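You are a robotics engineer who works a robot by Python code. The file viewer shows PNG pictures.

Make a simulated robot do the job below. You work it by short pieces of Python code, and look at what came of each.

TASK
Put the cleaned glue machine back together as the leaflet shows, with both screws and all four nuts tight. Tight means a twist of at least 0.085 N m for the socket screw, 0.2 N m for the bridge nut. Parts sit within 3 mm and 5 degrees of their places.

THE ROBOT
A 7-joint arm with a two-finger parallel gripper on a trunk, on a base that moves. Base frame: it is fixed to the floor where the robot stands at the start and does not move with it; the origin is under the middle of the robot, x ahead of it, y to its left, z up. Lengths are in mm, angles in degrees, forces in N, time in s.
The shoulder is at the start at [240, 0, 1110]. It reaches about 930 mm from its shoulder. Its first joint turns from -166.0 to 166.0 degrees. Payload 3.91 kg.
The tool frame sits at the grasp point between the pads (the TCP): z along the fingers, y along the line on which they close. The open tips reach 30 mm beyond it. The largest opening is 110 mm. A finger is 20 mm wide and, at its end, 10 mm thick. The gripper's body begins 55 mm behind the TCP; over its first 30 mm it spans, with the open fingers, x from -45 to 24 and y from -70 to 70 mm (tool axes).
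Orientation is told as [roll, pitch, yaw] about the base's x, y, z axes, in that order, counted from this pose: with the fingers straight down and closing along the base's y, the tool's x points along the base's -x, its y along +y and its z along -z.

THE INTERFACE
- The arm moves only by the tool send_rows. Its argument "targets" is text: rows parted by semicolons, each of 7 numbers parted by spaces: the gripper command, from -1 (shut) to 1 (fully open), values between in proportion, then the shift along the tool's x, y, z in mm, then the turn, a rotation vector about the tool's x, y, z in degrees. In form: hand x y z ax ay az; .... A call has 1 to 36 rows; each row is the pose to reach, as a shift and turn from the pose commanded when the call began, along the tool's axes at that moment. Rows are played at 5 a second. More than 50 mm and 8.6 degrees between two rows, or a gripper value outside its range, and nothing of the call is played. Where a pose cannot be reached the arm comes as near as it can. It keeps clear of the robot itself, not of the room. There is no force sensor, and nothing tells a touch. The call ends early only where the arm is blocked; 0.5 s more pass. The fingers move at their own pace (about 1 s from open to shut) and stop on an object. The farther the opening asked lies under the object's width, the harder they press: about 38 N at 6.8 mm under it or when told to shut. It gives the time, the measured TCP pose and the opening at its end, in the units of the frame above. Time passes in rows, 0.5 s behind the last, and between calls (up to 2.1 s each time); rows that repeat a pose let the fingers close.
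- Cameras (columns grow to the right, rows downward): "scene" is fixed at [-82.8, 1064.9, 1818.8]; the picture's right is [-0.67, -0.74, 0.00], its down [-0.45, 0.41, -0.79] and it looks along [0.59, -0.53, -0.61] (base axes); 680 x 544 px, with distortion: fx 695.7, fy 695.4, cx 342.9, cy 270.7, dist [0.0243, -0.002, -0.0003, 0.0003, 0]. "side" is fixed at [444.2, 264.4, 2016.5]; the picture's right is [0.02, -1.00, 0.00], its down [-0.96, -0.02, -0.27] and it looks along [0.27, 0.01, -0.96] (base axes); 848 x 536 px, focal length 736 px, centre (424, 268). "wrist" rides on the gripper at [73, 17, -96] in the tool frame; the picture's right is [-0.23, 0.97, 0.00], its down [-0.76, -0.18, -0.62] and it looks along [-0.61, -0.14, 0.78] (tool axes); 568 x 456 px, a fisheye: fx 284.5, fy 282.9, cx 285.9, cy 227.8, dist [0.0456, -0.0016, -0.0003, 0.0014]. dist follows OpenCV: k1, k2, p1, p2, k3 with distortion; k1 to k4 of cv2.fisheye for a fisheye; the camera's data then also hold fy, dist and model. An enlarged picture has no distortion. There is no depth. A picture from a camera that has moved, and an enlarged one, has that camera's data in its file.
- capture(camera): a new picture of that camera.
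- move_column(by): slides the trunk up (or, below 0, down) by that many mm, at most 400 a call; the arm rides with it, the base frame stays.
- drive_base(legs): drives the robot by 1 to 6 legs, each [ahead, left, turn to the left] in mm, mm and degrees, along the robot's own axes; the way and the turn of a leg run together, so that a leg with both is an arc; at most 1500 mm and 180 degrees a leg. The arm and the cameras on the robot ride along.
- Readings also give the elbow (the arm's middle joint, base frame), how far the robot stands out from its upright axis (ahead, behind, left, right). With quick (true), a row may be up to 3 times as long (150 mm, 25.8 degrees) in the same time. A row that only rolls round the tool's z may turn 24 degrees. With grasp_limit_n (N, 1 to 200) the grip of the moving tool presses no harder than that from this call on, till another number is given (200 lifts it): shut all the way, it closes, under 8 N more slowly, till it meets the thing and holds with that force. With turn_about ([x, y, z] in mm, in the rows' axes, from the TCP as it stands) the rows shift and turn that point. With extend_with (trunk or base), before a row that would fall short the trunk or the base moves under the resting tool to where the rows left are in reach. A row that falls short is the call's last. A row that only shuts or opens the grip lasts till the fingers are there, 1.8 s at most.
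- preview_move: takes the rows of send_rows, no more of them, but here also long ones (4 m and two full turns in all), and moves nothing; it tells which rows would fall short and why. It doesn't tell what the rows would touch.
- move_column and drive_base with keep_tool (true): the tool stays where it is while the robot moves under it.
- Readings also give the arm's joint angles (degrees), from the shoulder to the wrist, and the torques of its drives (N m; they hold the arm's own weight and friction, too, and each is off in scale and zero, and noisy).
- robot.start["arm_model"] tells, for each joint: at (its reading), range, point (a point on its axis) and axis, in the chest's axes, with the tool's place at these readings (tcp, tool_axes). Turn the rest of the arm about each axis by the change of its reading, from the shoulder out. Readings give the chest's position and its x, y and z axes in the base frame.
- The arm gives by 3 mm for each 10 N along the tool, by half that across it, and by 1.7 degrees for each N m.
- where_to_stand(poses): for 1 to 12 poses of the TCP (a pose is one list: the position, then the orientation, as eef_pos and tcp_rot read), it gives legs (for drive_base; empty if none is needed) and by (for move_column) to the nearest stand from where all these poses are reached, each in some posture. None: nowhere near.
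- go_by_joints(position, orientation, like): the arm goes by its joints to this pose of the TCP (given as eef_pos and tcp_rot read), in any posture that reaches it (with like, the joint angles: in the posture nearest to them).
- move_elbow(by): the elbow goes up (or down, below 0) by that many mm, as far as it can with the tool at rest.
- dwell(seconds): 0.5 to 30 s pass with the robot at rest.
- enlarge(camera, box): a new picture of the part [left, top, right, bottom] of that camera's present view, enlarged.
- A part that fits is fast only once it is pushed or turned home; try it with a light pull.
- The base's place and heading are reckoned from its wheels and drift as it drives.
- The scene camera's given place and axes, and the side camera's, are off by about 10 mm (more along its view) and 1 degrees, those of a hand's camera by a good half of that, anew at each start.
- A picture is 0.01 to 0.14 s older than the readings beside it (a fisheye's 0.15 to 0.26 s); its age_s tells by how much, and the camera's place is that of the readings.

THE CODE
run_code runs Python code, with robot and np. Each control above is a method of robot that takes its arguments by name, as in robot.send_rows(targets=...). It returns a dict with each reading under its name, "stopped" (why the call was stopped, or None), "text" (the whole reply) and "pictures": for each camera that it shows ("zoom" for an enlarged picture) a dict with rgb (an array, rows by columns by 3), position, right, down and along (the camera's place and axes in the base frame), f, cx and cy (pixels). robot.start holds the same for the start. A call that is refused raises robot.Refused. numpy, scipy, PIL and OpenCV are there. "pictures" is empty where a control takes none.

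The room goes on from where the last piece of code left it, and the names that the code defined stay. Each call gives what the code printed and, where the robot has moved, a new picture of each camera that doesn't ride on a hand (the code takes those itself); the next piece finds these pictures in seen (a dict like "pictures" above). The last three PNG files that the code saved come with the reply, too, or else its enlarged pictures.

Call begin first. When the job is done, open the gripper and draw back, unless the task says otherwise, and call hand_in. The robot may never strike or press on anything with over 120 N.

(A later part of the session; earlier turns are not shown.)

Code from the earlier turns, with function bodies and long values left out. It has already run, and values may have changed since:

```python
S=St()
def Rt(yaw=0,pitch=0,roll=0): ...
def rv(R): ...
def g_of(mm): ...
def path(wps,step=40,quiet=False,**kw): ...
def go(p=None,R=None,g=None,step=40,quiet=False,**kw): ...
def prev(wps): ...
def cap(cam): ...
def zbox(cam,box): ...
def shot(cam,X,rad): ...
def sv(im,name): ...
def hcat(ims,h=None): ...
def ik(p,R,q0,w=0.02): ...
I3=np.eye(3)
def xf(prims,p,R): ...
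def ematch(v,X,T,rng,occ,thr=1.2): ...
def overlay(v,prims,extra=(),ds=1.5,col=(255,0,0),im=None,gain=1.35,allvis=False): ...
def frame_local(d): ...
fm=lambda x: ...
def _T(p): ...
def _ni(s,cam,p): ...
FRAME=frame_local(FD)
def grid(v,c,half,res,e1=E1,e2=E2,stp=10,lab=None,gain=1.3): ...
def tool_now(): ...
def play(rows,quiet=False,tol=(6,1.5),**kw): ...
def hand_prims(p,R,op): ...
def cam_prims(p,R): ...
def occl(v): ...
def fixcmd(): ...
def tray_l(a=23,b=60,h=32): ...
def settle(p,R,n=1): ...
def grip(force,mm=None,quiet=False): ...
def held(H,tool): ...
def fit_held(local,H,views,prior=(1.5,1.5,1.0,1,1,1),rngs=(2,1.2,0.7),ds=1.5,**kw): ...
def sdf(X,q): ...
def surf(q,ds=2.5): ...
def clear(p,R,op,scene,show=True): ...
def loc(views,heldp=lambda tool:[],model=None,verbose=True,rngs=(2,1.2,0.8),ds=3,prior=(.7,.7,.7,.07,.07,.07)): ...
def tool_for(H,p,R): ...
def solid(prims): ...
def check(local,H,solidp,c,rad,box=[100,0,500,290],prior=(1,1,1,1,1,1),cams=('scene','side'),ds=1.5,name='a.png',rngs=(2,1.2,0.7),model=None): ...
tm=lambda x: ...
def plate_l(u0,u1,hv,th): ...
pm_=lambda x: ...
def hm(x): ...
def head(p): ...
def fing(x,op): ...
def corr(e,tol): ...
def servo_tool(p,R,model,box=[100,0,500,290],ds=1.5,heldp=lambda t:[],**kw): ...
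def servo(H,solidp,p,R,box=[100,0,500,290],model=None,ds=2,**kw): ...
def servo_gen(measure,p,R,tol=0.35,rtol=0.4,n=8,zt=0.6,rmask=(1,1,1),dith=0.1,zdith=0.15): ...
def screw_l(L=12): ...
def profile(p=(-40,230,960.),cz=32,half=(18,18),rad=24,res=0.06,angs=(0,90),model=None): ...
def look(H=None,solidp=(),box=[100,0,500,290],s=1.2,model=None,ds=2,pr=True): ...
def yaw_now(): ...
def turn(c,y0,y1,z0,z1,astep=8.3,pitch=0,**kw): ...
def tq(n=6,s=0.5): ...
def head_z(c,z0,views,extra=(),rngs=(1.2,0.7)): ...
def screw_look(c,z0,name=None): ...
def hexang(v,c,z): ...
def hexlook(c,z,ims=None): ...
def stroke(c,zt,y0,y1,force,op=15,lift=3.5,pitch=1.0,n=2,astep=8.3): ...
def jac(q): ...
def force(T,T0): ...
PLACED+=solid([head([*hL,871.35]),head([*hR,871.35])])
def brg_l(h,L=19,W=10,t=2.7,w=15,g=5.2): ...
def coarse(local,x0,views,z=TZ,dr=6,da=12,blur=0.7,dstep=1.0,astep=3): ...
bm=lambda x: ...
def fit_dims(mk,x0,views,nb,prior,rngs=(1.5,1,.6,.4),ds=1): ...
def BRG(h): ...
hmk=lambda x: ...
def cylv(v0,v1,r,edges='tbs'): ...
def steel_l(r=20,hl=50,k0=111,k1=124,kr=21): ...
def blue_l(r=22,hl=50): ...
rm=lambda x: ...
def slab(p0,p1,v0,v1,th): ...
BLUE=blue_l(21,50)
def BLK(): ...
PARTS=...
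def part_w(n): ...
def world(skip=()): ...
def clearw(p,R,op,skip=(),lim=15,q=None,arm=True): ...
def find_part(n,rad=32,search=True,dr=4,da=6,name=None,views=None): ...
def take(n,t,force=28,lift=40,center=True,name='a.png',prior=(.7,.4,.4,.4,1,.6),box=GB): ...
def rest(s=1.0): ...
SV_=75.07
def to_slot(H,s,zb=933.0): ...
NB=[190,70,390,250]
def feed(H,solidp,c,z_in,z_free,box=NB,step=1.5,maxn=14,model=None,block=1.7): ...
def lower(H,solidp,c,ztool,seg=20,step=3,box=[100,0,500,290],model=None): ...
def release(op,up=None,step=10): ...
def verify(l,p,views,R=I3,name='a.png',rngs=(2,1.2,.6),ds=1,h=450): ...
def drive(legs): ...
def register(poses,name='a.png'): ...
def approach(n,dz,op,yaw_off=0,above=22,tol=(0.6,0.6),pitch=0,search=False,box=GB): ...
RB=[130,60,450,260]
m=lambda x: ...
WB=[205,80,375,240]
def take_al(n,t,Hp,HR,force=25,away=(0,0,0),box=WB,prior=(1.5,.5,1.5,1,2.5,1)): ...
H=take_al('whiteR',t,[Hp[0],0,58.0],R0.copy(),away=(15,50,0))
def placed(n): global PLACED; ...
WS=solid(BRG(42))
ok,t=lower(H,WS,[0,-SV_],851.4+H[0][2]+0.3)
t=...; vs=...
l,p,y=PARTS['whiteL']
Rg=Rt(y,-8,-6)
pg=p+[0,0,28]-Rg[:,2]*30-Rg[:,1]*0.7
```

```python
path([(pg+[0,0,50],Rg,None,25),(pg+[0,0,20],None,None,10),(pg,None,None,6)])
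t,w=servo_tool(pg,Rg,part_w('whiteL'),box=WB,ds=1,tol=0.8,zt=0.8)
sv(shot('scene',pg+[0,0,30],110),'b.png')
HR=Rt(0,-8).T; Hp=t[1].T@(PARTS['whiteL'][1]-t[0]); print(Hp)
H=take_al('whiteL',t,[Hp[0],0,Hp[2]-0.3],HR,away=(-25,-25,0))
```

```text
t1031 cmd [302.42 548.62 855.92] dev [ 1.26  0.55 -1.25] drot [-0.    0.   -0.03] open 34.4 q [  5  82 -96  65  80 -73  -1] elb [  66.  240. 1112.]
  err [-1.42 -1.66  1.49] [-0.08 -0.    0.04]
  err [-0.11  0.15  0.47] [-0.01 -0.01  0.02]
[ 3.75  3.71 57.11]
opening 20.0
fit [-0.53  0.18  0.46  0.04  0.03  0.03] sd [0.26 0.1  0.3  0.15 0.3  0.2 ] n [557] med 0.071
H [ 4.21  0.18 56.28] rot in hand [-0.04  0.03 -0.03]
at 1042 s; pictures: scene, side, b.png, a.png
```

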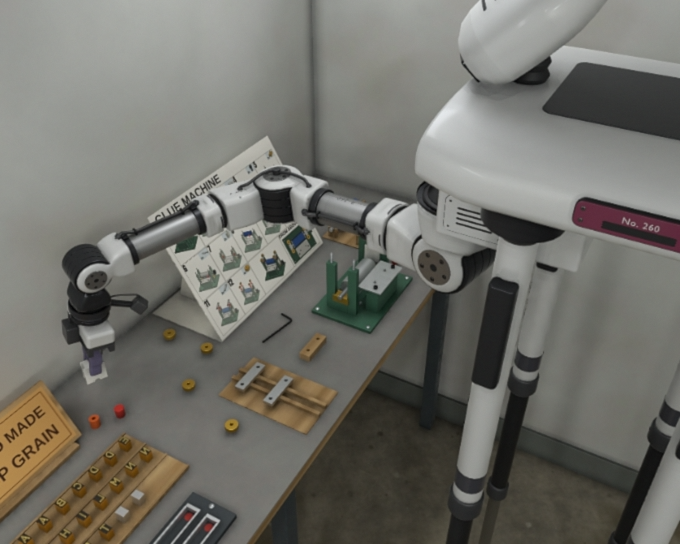

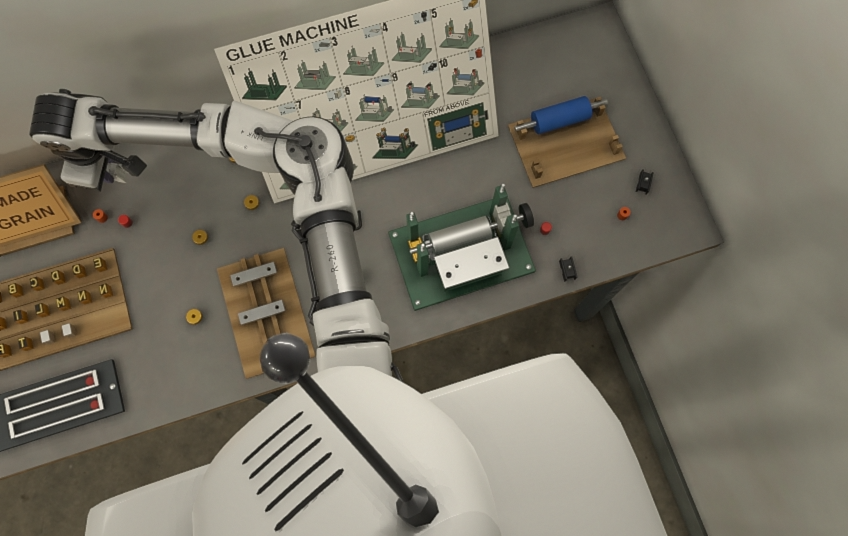

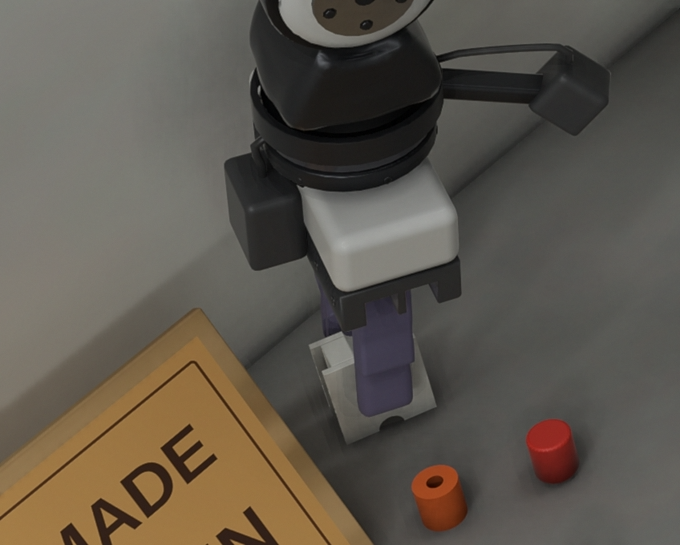

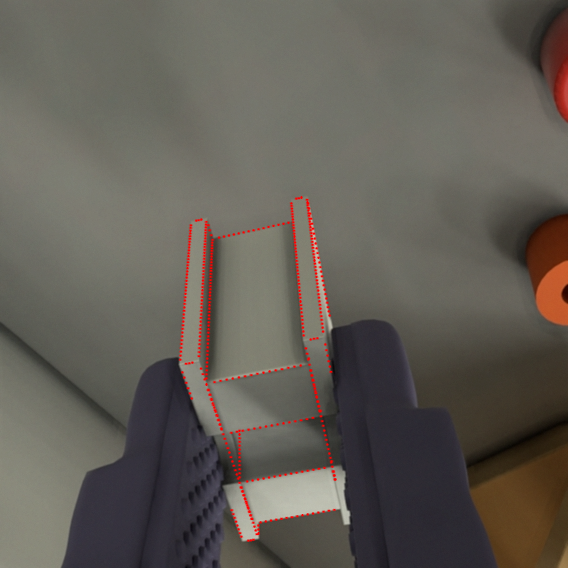

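```python
for zb in (851.4,900,975):
    pt,Rp=tool_for(H,[0,SV_,zb],I3); clearw(pt,Rp,28,['whiteL'],lim=12,q=ik(pt,Rp,np.array([97,88,-90,136,90,-92,39.]))[0])
path([([220,480,1030],Rt(40,-8)),([100,380,1035],Rp),([70,200,1035],)])
pt,Rp=to_slot(H,1)
t,w=servo(H,WS,[0,SV_,932],I3,box=NB,tol=0.35,rtol=0.4,zt=1.0,ds=1.2)
ok,t=feed(H,WS,[0,SV_],925,929.8)
vs=[zbox('wrist',WB),shot('scene',[0,SV_,940],50)]
for q in vs: q.tool=t
sv(hcat([overlay(q,xf(BRG(42),*held(H,t)),extra=FRAME,ds=1.5) for q in vs],500),'a.png')
```

```text
clear {'tipA/frame': 7.2, 'tipA/placed': 6.0, 'fingA/frame': 7.1, 'carA/frame': 11.2, 'tipB/frame': 6.9, 'fingB/frame': 6.9, 'carB/frame': 11.0, 'body/frame': 7.3} [103  83 -98 140  74 -84  38]
clear {'tipA/frame': 8.3, 'tipB/frame': 8.0} [102  86 -90 141  82 -87  38]
clear {} [101  90 -77 140  95 -92  39]
t1045 cmd [  70.  200. 1035.] dev [ 0.1  -1.86  0.87] drot [0.14 0.03 0.17] open 20.0 q [ 74  95 -78 134  95 -91  60] elb [-160.  -98. 1204.]
t1047 cmd [ -3.69  74.93 997.31] dev [-0.97 -0.86 -0.54] drot [0.14 0.03 0.07] open 20.0 q [102  89 -80 140  92 -91  38] elb [-330. -124. 1151.]
  err [-0.38  0.96 -9.13] [-0.12  0.04 -0.11]
  err [ 0.21 -0.33 -0.05] [-0.04 -0.05 -0.12]
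  part [  0.31  -0.58 930.95] lag 0.39 rot [0.05 0.07 0.13]
  part [  0.6   -0.44 928.55] lag -0.7 rot [0.08 0.03 0.12]
  part [  0.49  -0.08 927.43] lag -0.33 rot [0.   0.35 0.11]
  part [  0.44   0.18 926.59] lag 0.33 rot [-0.05  0.36  0.09]
  part [  0.59   0.08 924.55] lag -0.2 rot [0.07 0.04 0.15]
at 1059 s; pictures: scene, side, a.png
```

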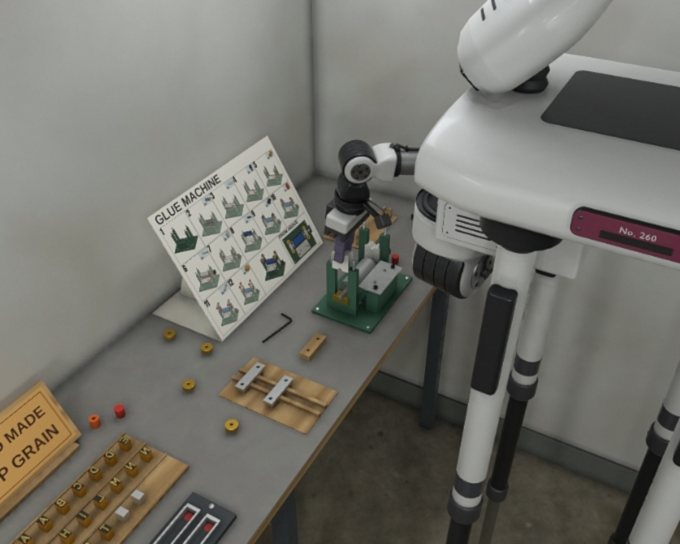

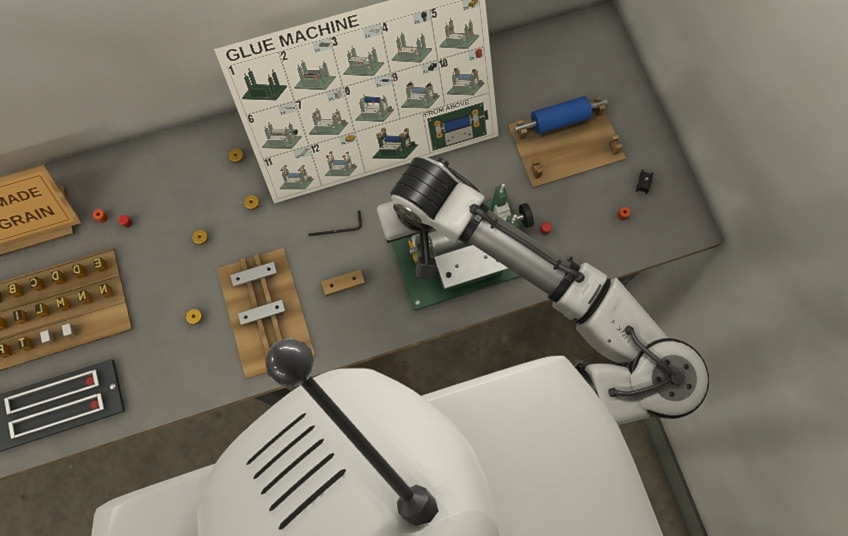

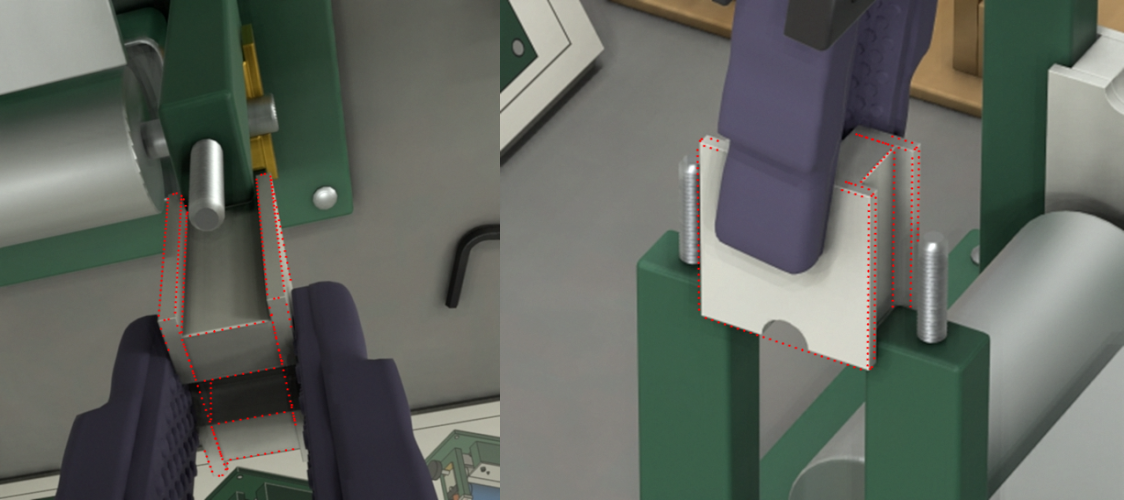

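```python
pt,Rp=tool_for(H,[0,SV_,851.4],I3)
ok,t=lower(H,WS,[0,SV_],pt[2]+0.5)
if ok:
    go(S.p+[0,0,-(held(H,t)[0][2]-851.4)-0.5],step=1,quiet=True); t,w=look(H,WS)
    release(28,1005)
    go([10,20,1010],Rt(0),quiet=True); t,w=look()
    vs=[shot('wrist',[0,SV_,875],42),shot('scene',[0,SV_,875],42)]
    for q in vs: q.tool=t
    x=verify(BRG(42),[0,SV_,851.4],vs)
    PARTS['whiteL'][1]=np.array([0,SV_,851.4])+x[:3]*[1,1,0]; PARTS['whiteL'][2]=0; placed('whiteL')
pg=PARTS['blue'][1]+[0,0,36.7]; clearw(pg,Rt(0),110,['blue'],lim=45,q=ik(pg,Rt(0),np.array([80,81,-91,60,82,-87,-20.]))[0])
```

```text
tool [ -2.99  75.1  960.44] dev [ 1.32 -0.73 -0.24] drot [0.26 0.03 0.29] part [  0.64  75.38 904.13] op 20.0
tool [ -3.52  74.93 940.1 ] dev [ 1.11 -0.74 -0.58] drot [-0.22 -0.14  0.27] part [  0.28  74.75 883.8 ] op 20.0
tool [ -3.18  74.7  919.99] dev [ 1.59 -1.14 -0.69] drot [-0.17 -0.12  0.24] part [  0.6   74.56 863.68] op 20.0
tool [ -3.49  75.25 908.2 ] dev [ 1.58 -0.84 -0.7 ] drot [-0.11 -0.13  0.23] part [  0.29  75.18 851.9 ] op 20.0
tool [ -3.71  75.38 908.3 ] dev [ 1.36 -0.71  0.39] drot [-0.24 -0.21  0.28] part [  0.16  75.18 852.  ] op 20.0
tool [  11.04   19.14 1008.21] dev [ 1.04 -0.86 -1.79] drot [ 0.1  -0.13  0.23] op 28.2
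fit [-0.46  0.21  0.41  0.04 -0.02 -0.09] sd [0.13 0.09 0.09 0.15 0.21 0.2 ] n [276, 331] med 0.087
clear {'tipA/table': 36.6, 'tipA/rollrack': 2.7, 'fingA/rollrack': 30.4, 'tipB/table': 36.6, 'tipB/rollrack': 3.3, 'fingB/rollrack': 30.4} [ 74  82 -89  54  83 -86 -20]
at 1078 s; pictures: scene, side, a.png
```

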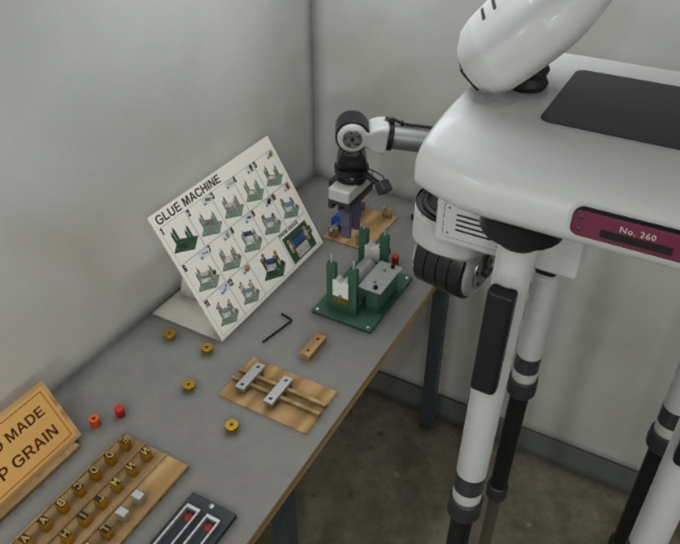

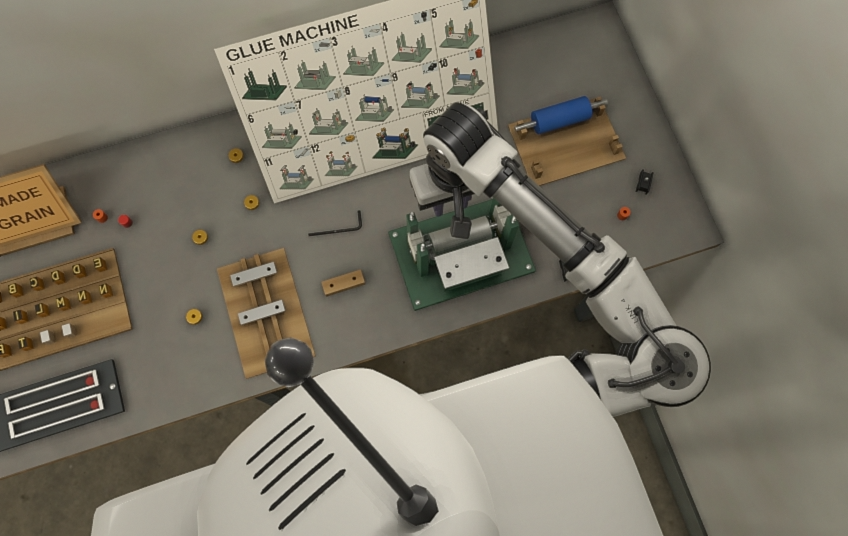

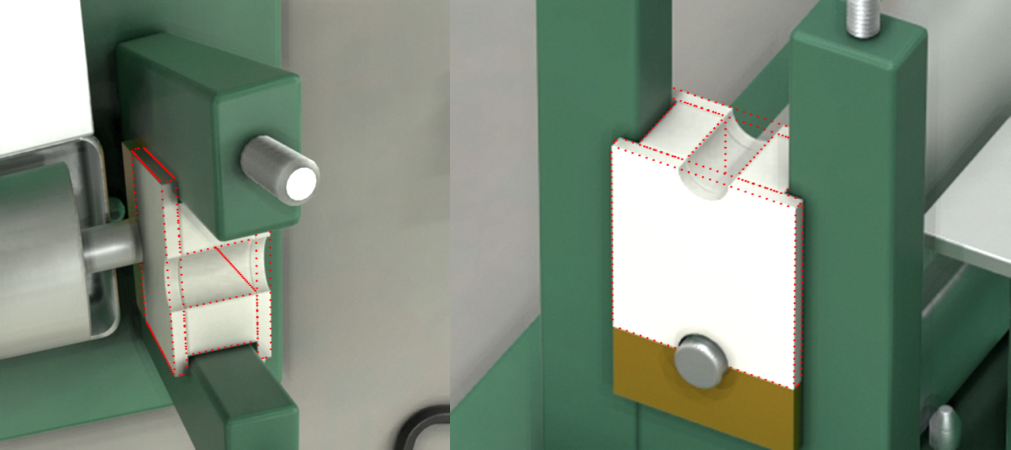

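```python
import inspect
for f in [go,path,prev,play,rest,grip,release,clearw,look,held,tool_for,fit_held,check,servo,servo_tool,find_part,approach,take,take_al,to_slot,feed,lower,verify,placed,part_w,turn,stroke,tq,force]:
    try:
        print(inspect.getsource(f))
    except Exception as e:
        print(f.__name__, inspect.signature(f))
print(PARTS.keys())
print(S.p,S.g)
```

```text
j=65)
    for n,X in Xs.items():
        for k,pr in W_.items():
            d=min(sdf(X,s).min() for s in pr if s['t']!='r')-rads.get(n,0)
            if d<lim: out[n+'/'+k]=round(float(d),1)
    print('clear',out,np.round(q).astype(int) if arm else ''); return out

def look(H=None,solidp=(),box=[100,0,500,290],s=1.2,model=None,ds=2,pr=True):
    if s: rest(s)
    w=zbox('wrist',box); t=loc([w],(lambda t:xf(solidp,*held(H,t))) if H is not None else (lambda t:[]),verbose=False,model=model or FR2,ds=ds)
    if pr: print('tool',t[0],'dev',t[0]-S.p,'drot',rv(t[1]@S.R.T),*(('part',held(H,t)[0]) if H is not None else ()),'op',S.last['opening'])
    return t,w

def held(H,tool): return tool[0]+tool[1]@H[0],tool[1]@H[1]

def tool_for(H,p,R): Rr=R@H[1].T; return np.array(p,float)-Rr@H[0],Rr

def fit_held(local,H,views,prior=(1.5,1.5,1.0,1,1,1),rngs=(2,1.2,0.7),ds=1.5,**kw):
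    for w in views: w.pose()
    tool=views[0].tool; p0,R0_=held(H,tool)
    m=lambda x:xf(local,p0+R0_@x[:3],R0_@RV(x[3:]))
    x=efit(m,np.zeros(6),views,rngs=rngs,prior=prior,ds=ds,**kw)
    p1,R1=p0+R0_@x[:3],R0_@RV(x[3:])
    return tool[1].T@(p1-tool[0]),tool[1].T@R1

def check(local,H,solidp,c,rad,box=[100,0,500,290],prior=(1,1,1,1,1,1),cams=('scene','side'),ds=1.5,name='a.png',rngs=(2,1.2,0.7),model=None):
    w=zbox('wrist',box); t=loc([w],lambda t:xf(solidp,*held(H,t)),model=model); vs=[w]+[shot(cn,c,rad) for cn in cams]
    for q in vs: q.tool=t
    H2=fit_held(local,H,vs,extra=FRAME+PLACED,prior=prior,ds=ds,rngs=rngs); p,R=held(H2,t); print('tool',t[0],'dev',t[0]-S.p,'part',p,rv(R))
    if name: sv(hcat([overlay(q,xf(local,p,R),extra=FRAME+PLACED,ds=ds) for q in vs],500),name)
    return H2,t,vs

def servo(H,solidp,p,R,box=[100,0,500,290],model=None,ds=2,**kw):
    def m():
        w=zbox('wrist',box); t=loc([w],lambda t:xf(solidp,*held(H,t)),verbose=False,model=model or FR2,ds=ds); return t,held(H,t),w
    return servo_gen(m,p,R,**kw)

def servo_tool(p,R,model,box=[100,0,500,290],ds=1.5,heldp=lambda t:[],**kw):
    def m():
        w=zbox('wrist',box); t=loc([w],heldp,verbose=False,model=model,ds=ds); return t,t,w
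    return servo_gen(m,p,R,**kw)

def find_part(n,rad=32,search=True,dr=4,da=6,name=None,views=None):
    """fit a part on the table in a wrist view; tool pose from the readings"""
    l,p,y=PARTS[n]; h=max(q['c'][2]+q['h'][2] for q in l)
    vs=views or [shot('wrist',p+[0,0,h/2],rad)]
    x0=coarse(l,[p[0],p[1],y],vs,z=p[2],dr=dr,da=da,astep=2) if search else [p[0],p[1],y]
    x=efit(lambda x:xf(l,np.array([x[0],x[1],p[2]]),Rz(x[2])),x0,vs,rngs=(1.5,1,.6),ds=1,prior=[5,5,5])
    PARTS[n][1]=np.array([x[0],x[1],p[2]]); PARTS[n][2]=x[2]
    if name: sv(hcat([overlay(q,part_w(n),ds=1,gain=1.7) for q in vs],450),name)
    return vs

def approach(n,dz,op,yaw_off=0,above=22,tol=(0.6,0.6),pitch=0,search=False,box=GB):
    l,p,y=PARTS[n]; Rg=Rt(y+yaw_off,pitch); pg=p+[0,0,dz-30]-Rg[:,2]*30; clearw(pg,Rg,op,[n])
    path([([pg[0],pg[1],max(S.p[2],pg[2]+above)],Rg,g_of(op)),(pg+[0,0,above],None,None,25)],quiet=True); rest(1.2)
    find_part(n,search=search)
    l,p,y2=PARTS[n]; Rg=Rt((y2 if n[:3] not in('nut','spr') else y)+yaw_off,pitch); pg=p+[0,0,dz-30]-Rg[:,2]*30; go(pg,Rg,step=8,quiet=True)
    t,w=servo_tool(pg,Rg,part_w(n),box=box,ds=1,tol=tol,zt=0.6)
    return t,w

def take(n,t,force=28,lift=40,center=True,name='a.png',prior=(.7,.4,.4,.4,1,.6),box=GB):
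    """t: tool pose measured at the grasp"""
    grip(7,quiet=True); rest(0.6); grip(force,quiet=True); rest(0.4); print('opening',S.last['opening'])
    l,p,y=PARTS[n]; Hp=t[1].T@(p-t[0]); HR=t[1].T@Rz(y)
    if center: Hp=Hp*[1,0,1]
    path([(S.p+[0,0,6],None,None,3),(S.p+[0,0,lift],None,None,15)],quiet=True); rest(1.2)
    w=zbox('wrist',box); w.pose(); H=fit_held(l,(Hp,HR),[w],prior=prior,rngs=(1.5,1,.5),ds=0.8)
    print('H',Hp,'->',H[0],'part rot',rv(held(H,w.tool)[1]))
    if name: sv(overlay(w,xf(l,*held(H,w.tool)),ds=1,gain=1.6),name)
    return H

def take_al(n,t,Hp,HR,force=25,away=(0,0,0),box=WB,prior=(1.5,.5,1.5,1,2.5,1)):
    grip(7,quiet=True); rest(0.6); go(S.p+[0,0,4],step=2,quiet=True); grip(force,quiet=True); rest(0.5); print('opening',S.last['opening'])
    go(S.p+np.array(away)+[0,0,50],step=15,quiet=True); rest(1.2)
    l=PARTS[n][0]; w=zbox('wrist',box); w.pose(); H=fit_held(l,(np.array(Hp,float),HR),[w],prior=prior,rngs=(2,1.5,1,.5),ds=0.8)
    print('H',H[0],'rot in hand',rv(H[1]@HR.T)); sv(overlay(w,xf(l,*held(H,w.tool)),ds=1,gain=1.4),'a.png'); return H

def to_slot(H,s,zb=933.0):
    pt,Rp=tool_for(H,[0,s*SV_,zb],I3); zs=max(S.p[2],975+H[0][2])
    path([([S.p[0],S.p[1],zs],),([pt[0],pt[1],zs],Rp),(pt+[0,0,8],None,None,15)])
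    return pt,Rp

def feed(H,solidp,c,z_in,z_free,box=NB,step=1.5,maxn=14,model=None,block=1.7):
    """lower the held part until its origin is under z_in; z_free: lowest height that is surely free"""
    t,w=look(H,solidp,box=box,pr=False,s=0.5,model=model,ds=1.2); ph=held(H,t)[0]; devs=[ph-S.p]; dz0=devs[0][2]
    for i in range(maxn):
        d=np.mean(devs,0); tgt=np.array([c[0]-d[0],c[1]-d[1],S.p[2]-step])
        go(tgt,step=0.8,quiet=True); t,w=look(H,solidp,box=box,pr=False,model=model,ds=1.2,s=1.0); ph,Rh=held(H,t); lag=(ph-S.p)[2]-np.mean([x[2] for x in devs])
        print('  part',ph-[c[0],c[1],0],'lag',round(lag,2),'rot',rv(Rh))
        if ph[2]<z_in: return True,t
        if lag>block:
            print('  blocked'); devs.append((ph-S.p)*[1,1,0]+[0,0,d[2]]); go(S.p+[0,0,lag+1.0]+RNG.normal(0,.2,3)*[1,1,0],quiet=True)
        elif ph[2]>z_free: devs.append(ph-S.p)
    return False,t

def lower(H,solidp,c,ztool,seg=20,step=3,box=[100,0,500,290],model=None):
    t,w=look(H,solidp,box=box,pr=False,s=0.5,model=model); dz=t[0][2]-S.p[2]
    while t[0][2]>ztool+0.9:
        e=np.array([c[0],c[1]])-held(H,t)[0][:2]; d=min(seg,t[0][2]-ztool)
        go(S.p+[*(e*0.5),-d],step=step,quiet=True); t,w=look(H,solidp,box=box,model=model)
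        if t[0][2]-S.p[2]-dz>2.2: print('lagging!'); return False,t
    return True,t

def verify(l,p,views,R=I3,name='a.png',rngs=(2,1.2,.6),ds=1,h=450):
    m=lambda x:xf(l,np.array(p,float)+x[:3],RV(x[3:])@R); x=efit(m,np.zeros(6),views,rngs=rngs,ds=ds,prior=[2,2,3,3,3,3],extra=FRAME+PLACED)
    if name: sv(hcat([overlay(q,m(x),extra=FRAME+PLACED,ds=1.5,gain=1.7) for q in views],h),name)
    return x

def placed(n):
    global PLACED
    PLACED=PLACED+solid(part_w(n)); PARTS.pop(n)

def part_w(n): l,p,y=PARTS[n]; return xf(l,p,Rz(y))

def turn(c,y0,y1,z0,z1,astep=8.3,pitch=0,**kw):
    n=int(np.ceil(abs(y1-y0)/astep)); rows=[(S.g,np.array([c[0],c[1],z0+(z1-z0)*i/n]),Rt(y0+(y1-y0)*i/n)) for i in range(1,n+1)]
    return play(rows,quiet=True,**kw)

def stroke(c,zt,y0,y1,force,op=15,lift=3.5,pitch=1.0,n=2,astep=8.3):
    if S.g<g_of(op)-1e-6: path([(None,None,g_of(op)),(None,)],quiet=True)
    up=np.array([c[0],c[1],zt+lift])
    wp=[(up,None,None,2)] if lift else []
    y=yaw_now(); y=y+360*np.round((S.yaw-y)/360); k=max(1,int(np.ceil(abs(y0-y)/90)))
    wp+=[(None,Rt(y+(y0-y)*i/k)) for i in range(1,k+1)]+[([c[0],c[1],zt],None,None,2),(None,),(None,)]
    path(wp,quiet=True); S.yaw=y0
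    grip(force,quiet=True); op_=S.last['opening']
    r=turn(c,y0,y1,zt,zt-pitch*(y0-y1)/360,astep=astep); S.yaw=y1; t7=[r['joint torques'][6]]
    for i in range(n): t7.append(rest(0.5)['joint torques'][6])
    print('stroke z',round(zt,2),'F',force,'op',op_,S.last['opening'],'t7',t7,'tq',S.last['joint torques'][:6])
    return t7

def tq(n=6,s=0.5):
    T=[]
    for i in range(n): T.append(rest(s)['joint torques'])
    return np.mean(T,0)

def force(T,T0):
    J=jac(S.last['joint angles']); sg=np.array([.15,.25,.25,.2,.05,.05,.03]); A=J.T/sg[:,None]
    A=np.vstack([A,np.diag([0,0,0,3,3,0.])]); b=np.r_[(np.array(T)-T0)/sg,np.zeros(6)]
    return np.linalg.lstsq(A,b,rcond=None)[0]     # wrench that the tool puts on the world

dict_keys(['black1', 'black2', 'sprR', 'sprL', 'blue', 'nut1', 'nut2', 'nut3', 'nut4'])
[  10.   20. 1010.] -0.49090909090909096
at 1078 s; pictures: none, as the robot has not moved
```

```python
pg=PARTS['blue'][1]+[0,0,36.7]; print(pg, PARTS['blue'][2])
path([([40,-10,1020],Rt(0),g_of(110)),([70,-250,1020],),([pg[0],pg[1],960],None,None,25),(pg+[0,0,45],None,None,20)])
t,w=look(model=part_w('blue'),box=RB)
v=cap('wrist')
sv(hcat([overlay(w,part_w('blue'),ds=1.5),v.d['rgb']],450),'a.png')
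```

```text
[ 165.9 -250.3  865.4] 0
t1082 cmd [ 165.9 -250.3  910.4] dev [ 0.01 -1.71 -0.33] drot [0.2  0.   0.22] open 110.0 q [ 74  87 -90  55  88 -89 -19] elb [-162. -101. 1126.]
tool [ 166.82 -251.86  910.27] dev [ 0.92 -1.56 -0.13] drot [ 0.21 -0.08  0.18] op 110.0
Traceback (most recent call last):
  File "code107", line 5, in <module>
    sv(hcat([overlay(w,part_w('blue'),ds=1.5),v.d['rgb']],450),'a.png')
                                              ~~~^^^^^^^
KeyError: 'rgb'
at 1083 s; pictures: scene, side, 1542_zoom.png
```

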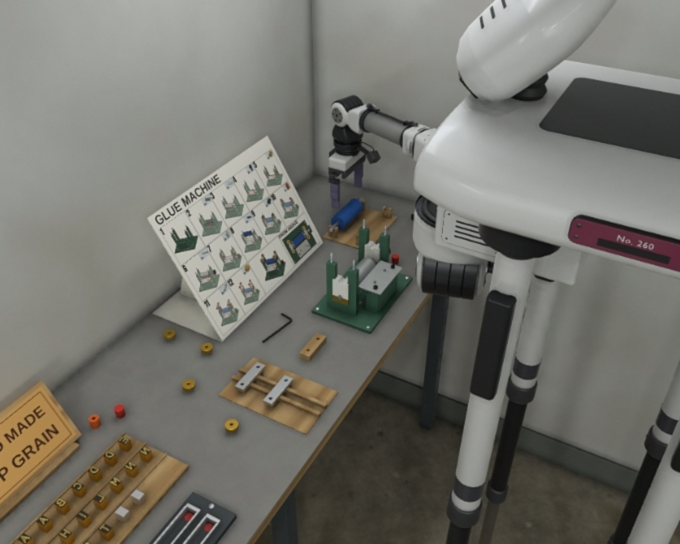

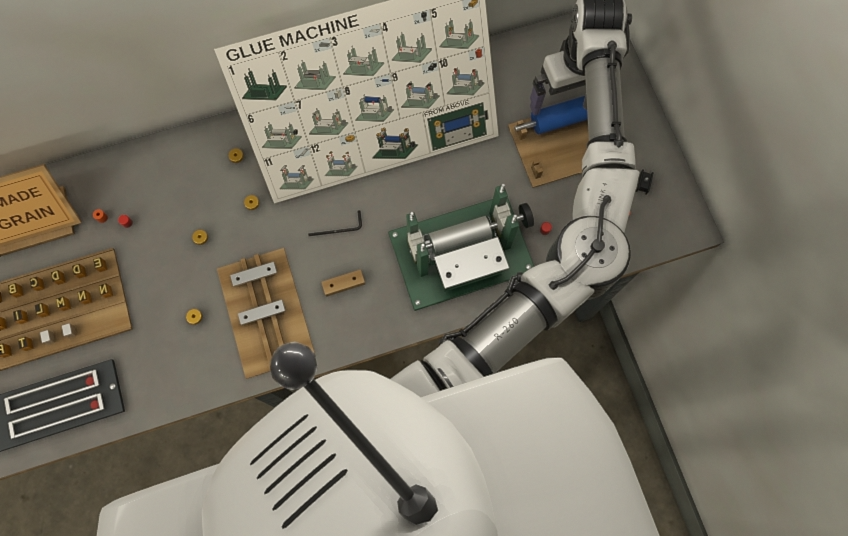

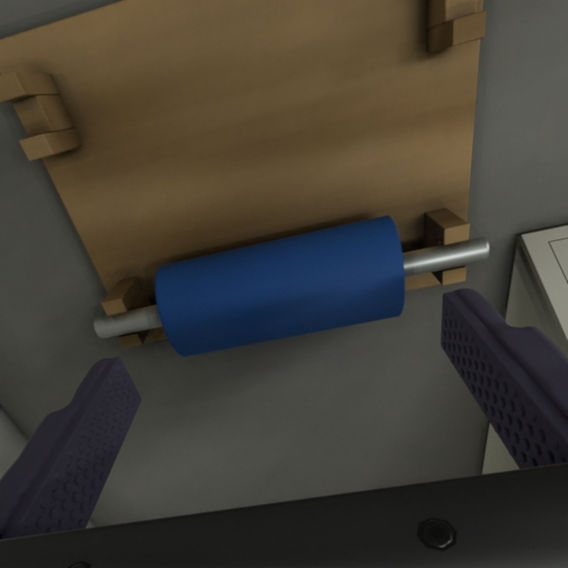

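```python
go(pg+[-0.9,1.5,20],step=12,quiet=True)
t,w=look(model=part_w('blue'),box=RB); o1=overlay(w,part_w('blue'),ds=1.5)
e=pg+[0,0,20]-t[0]
go(S.p+e+[0,0,-20],step=6,quiet=True)
t,w=servo_tool(pg,Rt(0),part_w('blue'),box=RB,tol=0.5,zt=0.5)
sv(hcat([o1,overlay(w,part_w('blue'),ds=1.5)],560),'a.png')
```

```text
tool [ 166.75 -249.65  885.55] dev [ 1.75 -0.85  0.15] drot [0.22 0.01 0.23] op 110.0
  err [0.15 0.16 0.66] [-0.17 -0.01 -0.21]
  err [ 0.31 -0.06  0.54] [0.21 0.28 0.24]
at 1089 s; pictures: scene, side, a.png
```

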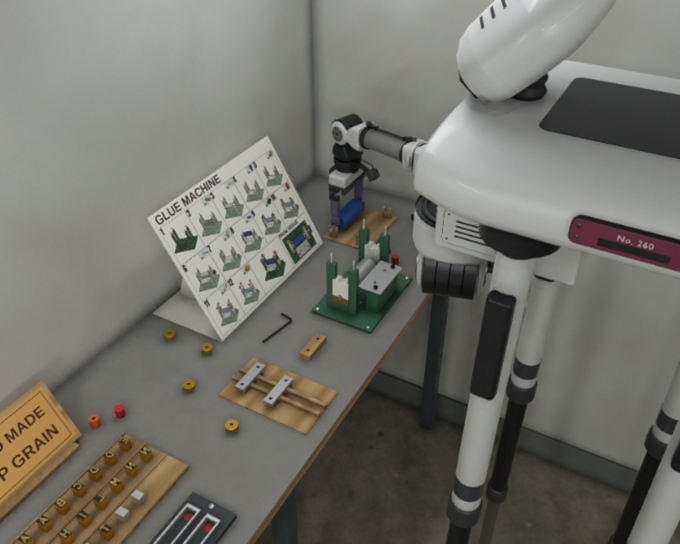

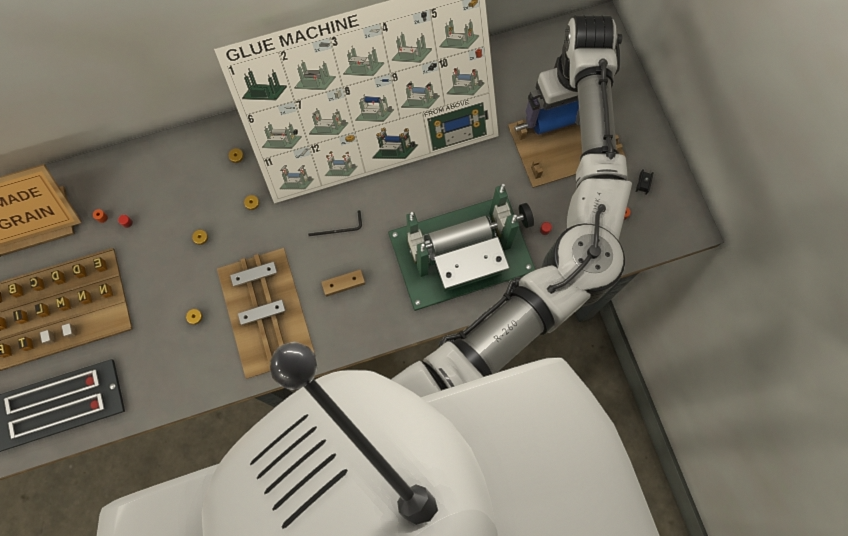

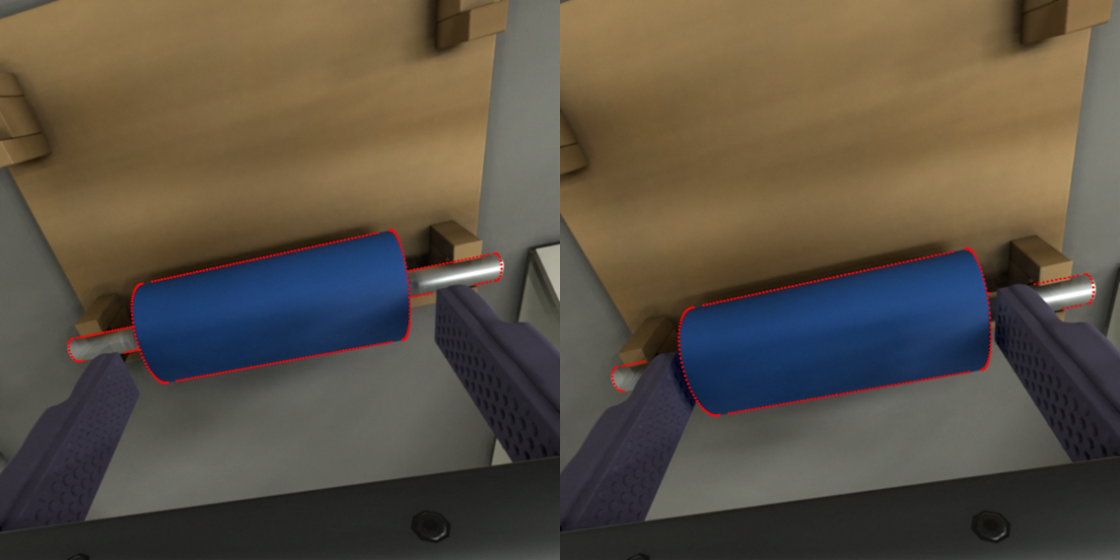

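```python
grip(7); rest(0.6); grip(200); rest(0.4)
Hp=t[1].T@(PARTS['blue'][1]-t[0])*[1,0,1]; HR=t[1].T@I3
path([(S.p+[0,0,10],None,None,3),(S.p+[0,0,60],None,None,15)]); rest(1.2)
w=zbox('wrist',RB); w.pose(); H=fit_held(BLUE,(Hp,HR),[w],prior=(1,1,1,1,.01,1))
print(Hp,H[0],rv(held(H,w.tool)[1]))
sv(overlay(w,xf(BLUE,*held(H,w.tool)),ds=1.5),'a.png')
```

```text
t1091 cmd [ 164.3  -249.29  865.9 ] dev [ 0.98  0.35 -1.03] drot [-0.03 -0.19 -0.07] open 100.0 q [ 75  83 -90  56  84 -85 -19] elb [-163. -101. 1102.]
t1092 cmd [ 164.3  -249.29  865.9 ] dev [ 0.98  0.35 -1.03] drot [-0.03 -0.19 -0.07] open 99.4 q [ 75  83 -90  56  84 -85 -19] elb [-161.  -98. 1100.]
t1095 cmd [ 164.3  -249.29  925.9 ] dev [ 2.59 -2.95  1.27] drot [ 0.07 -0.19 -0.07] open 99.4 q [ 75  88 -88  56  86 -90 -18] elb [-166. -102. 1130.]
fit [ 0.24  0.23 -0.16 -0.09  0.   -0.02] sd [0.11 0.14 0.2  0.3  0.01 0.18] n [238] med 0.043
[-0.13  0.   36.16] [-0.37  0.23 36.32] [-0.12  0.11 -0.09]
at 1096 s; pictures: scene, side, a.png
```

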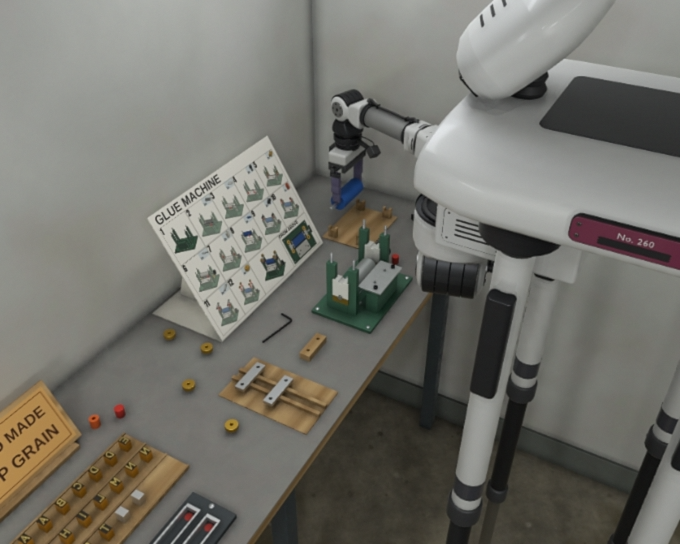

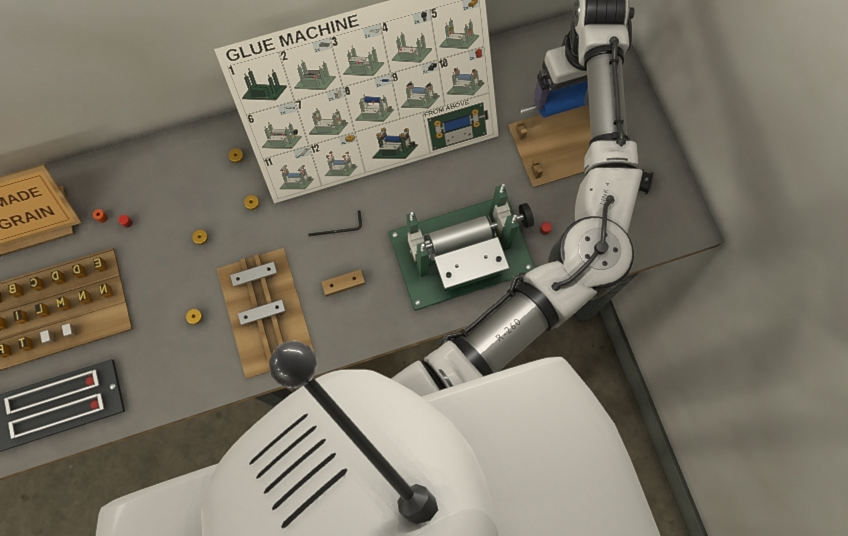

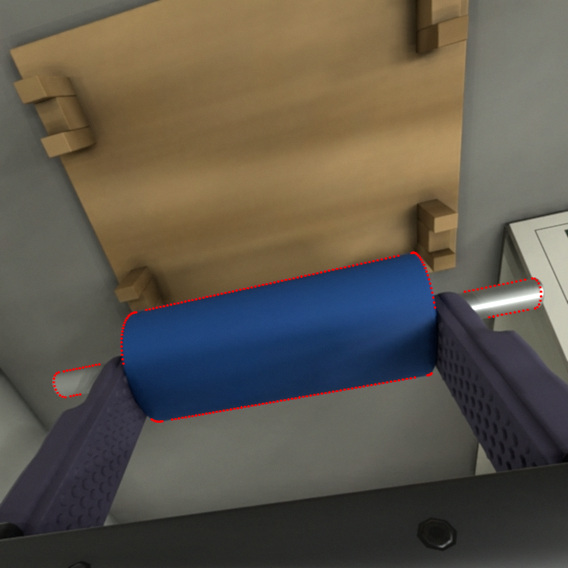

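```python
SB=solid(BLUE)
path([([130,-250,1025],None,None,25),([60,-200,1025],),([-1,0,1025],None,None,30)])
pt,Rp=tool_for(H,[0,0,945],I3)
go(pt+[-1.2,0.8,0],Rp,step=15)
t,w=servo(H,SB,[0,0,945],I3,tol=0.8,zt=1.5,rmask=(1,0,1))
H2,t,vs=check(BLUE,H,SB,[0,0,930],110,prior=(1,1,1,1,.01,1))
print(H[0],H2[0])
```

```text
t1099 cmd [  -1.    0. 1025.] dev [ 0.18 -2.92  0.07] drot [-0.13 -0.29 -0.17] open 99.4 q [103  95 -78 127 101 -97  25] elb [-341. -120. 1181.]
t1100 cmd [ -1.75   0.64 981.32] dev [ 2.35 -0.67 -1.85] drot [-0.18  0.08 -0.06] open 99.4 q [103  93 -83 128  96 -94  26] elb [-339. -117. 1158.]
  err [-0.6  -0.32  0.61] [ 0.1  -0.    0.06]
fit [ 1.09 -0.16  0.53  0.   -0.04  0.02] sd [0.11 0.13 0.21 0.05 0.04 0.04] n [399] med 0.167
fit [-0.12  0.05  0.08  0.26  0.    0.11] sd [0.08 0.1  0.15 0.13 0.01 0.08] n [243, 259, 142] med 0.138
tool [  0.1    0.28 981.13] dev [ 1.85 -0.37 -0.19] part [  0.52   0.38 944.9 ] [0.11 0.02 0.05]
[-0.37  0.23 36.32] [-0.25  0.28 36.24]
at 1102 s; pictures: scene, side, a.png
```

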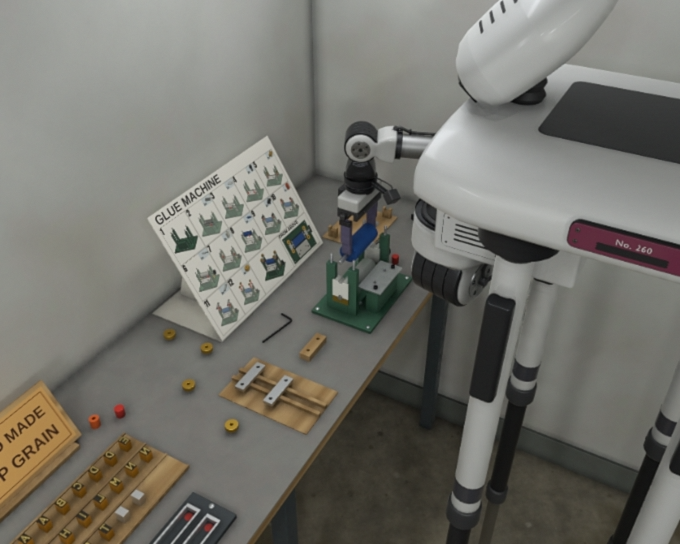

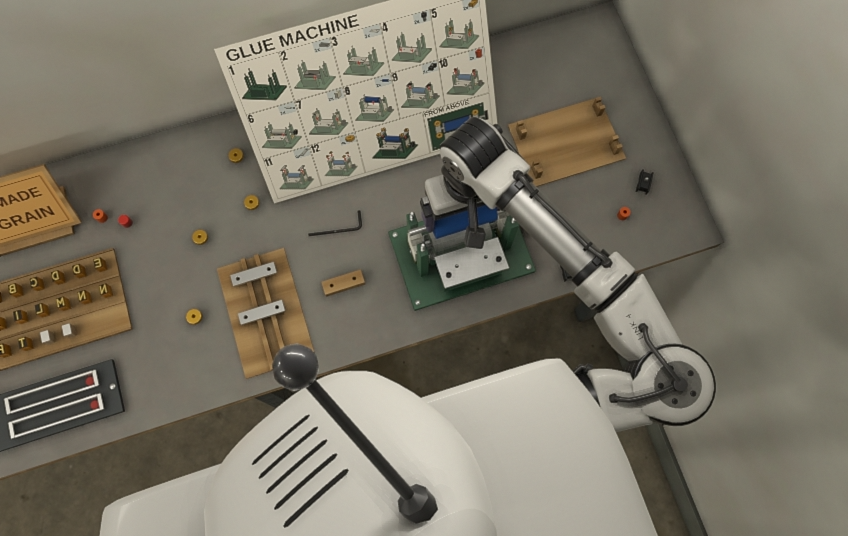

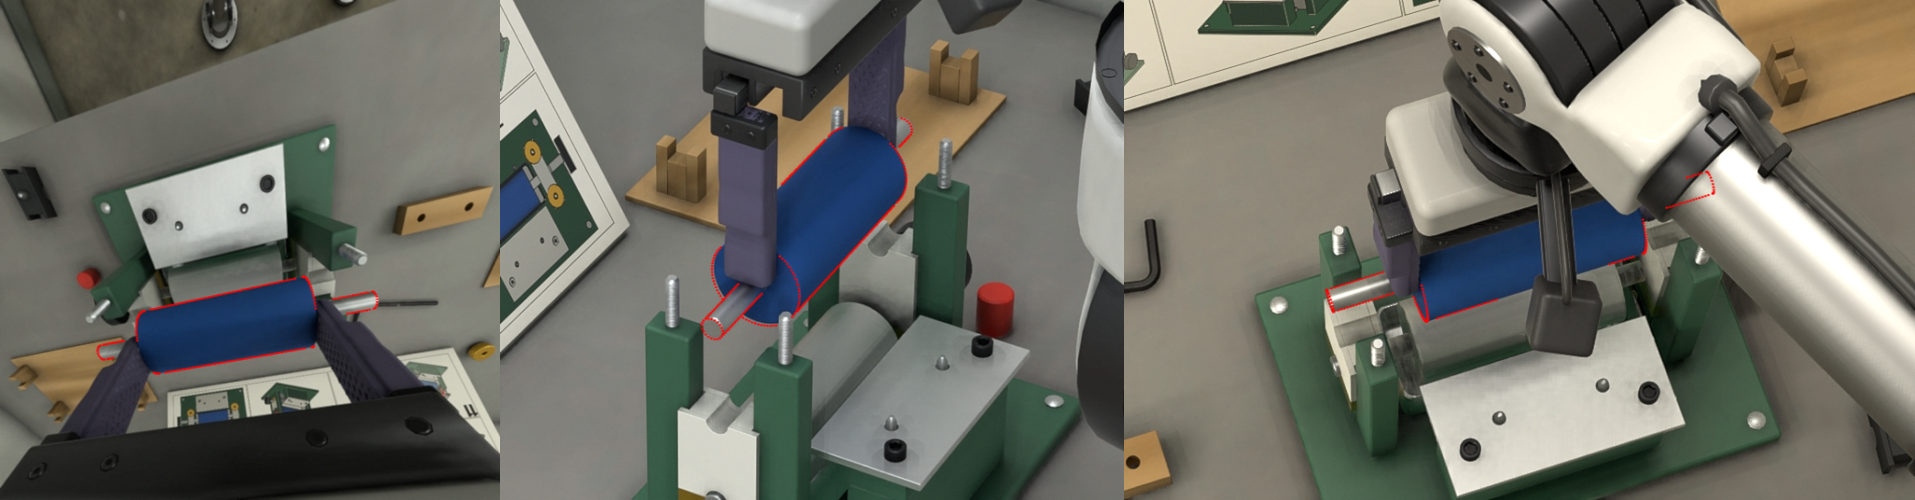

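```python
H=H2
go(S.p+[-0.4,-0.3,-43],step=8,quiet=True)
t,w=servo(H,SB,[0,0,902],I3,tol=0.4,zt=1.0,rmask=(1,0,1))
ph=held(H,t)[0]
for dz in [ph[2]-895.0,1.5,1.0]:
    go(S.p+[0,0,-dz],step=1.5,quiet=True); t,w=look(H,SB); print(S.last['joint torques'])
H2,t,vs=check(BLUE,H,SB,[0,0,900],110,prior=(1,1,1,1,.01,1))
```

```text
err [-0.2   1.06 -0.25] [-0.12  0.   -0.02]
  err [0.17 0.15 0.56] [-0.09  0.   -0.06]
tool [ -0.78   0.42 931.69] dev [ 1.56 -1.06  0.06] drot [-0.03 -0.01 -0.04] part [ -0.34   0.53 895.45] op 99.4
[0.32, 13.1, 8.23, 0.49, 0.0, -0.15, 0.0]
tool [ -0.72   0.4  929.87] dev [ 1.62 -1.08 -0.26] drot [-0.04 -0.06 -0.06] part [ -0.26   0.51 893.63] op 99.4
[0.18, 13.1, 8.62, 0.37, 0.0, -0.17, 0.06]
tool [ -0.58   0.37 928.91] dev [ 1.76 -1.11 -0.22] drot [-0.04  0.02 -0.04] part [ -0.17   0.48 892.67] op 99.4
[0.05, 13.15, 8.45, 0.22, 0.0, -0.16, -0.01]
fit [ 1.41 -0.27  0.22 -0.   -0.06 -0.03] sd [0.07 0.1  0.14 0.05 0.05 0.04] n [404] med 0.162
fit [ 0.05 -0.17 -0.01 -0.19  0.   -0.13] sd [0.08 0.09 0.15 0.14 0.01 0.09] n [202, 180, 124] med 0.115
tool [ -0.54   0.43 928.97] dev [ 1.8  -1.05 -0.16] part [ -0.09   0.35 892.73] [-0.1   0.03 -0.1 ]
at 1112 s; pictures: scene, side, a.png
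```

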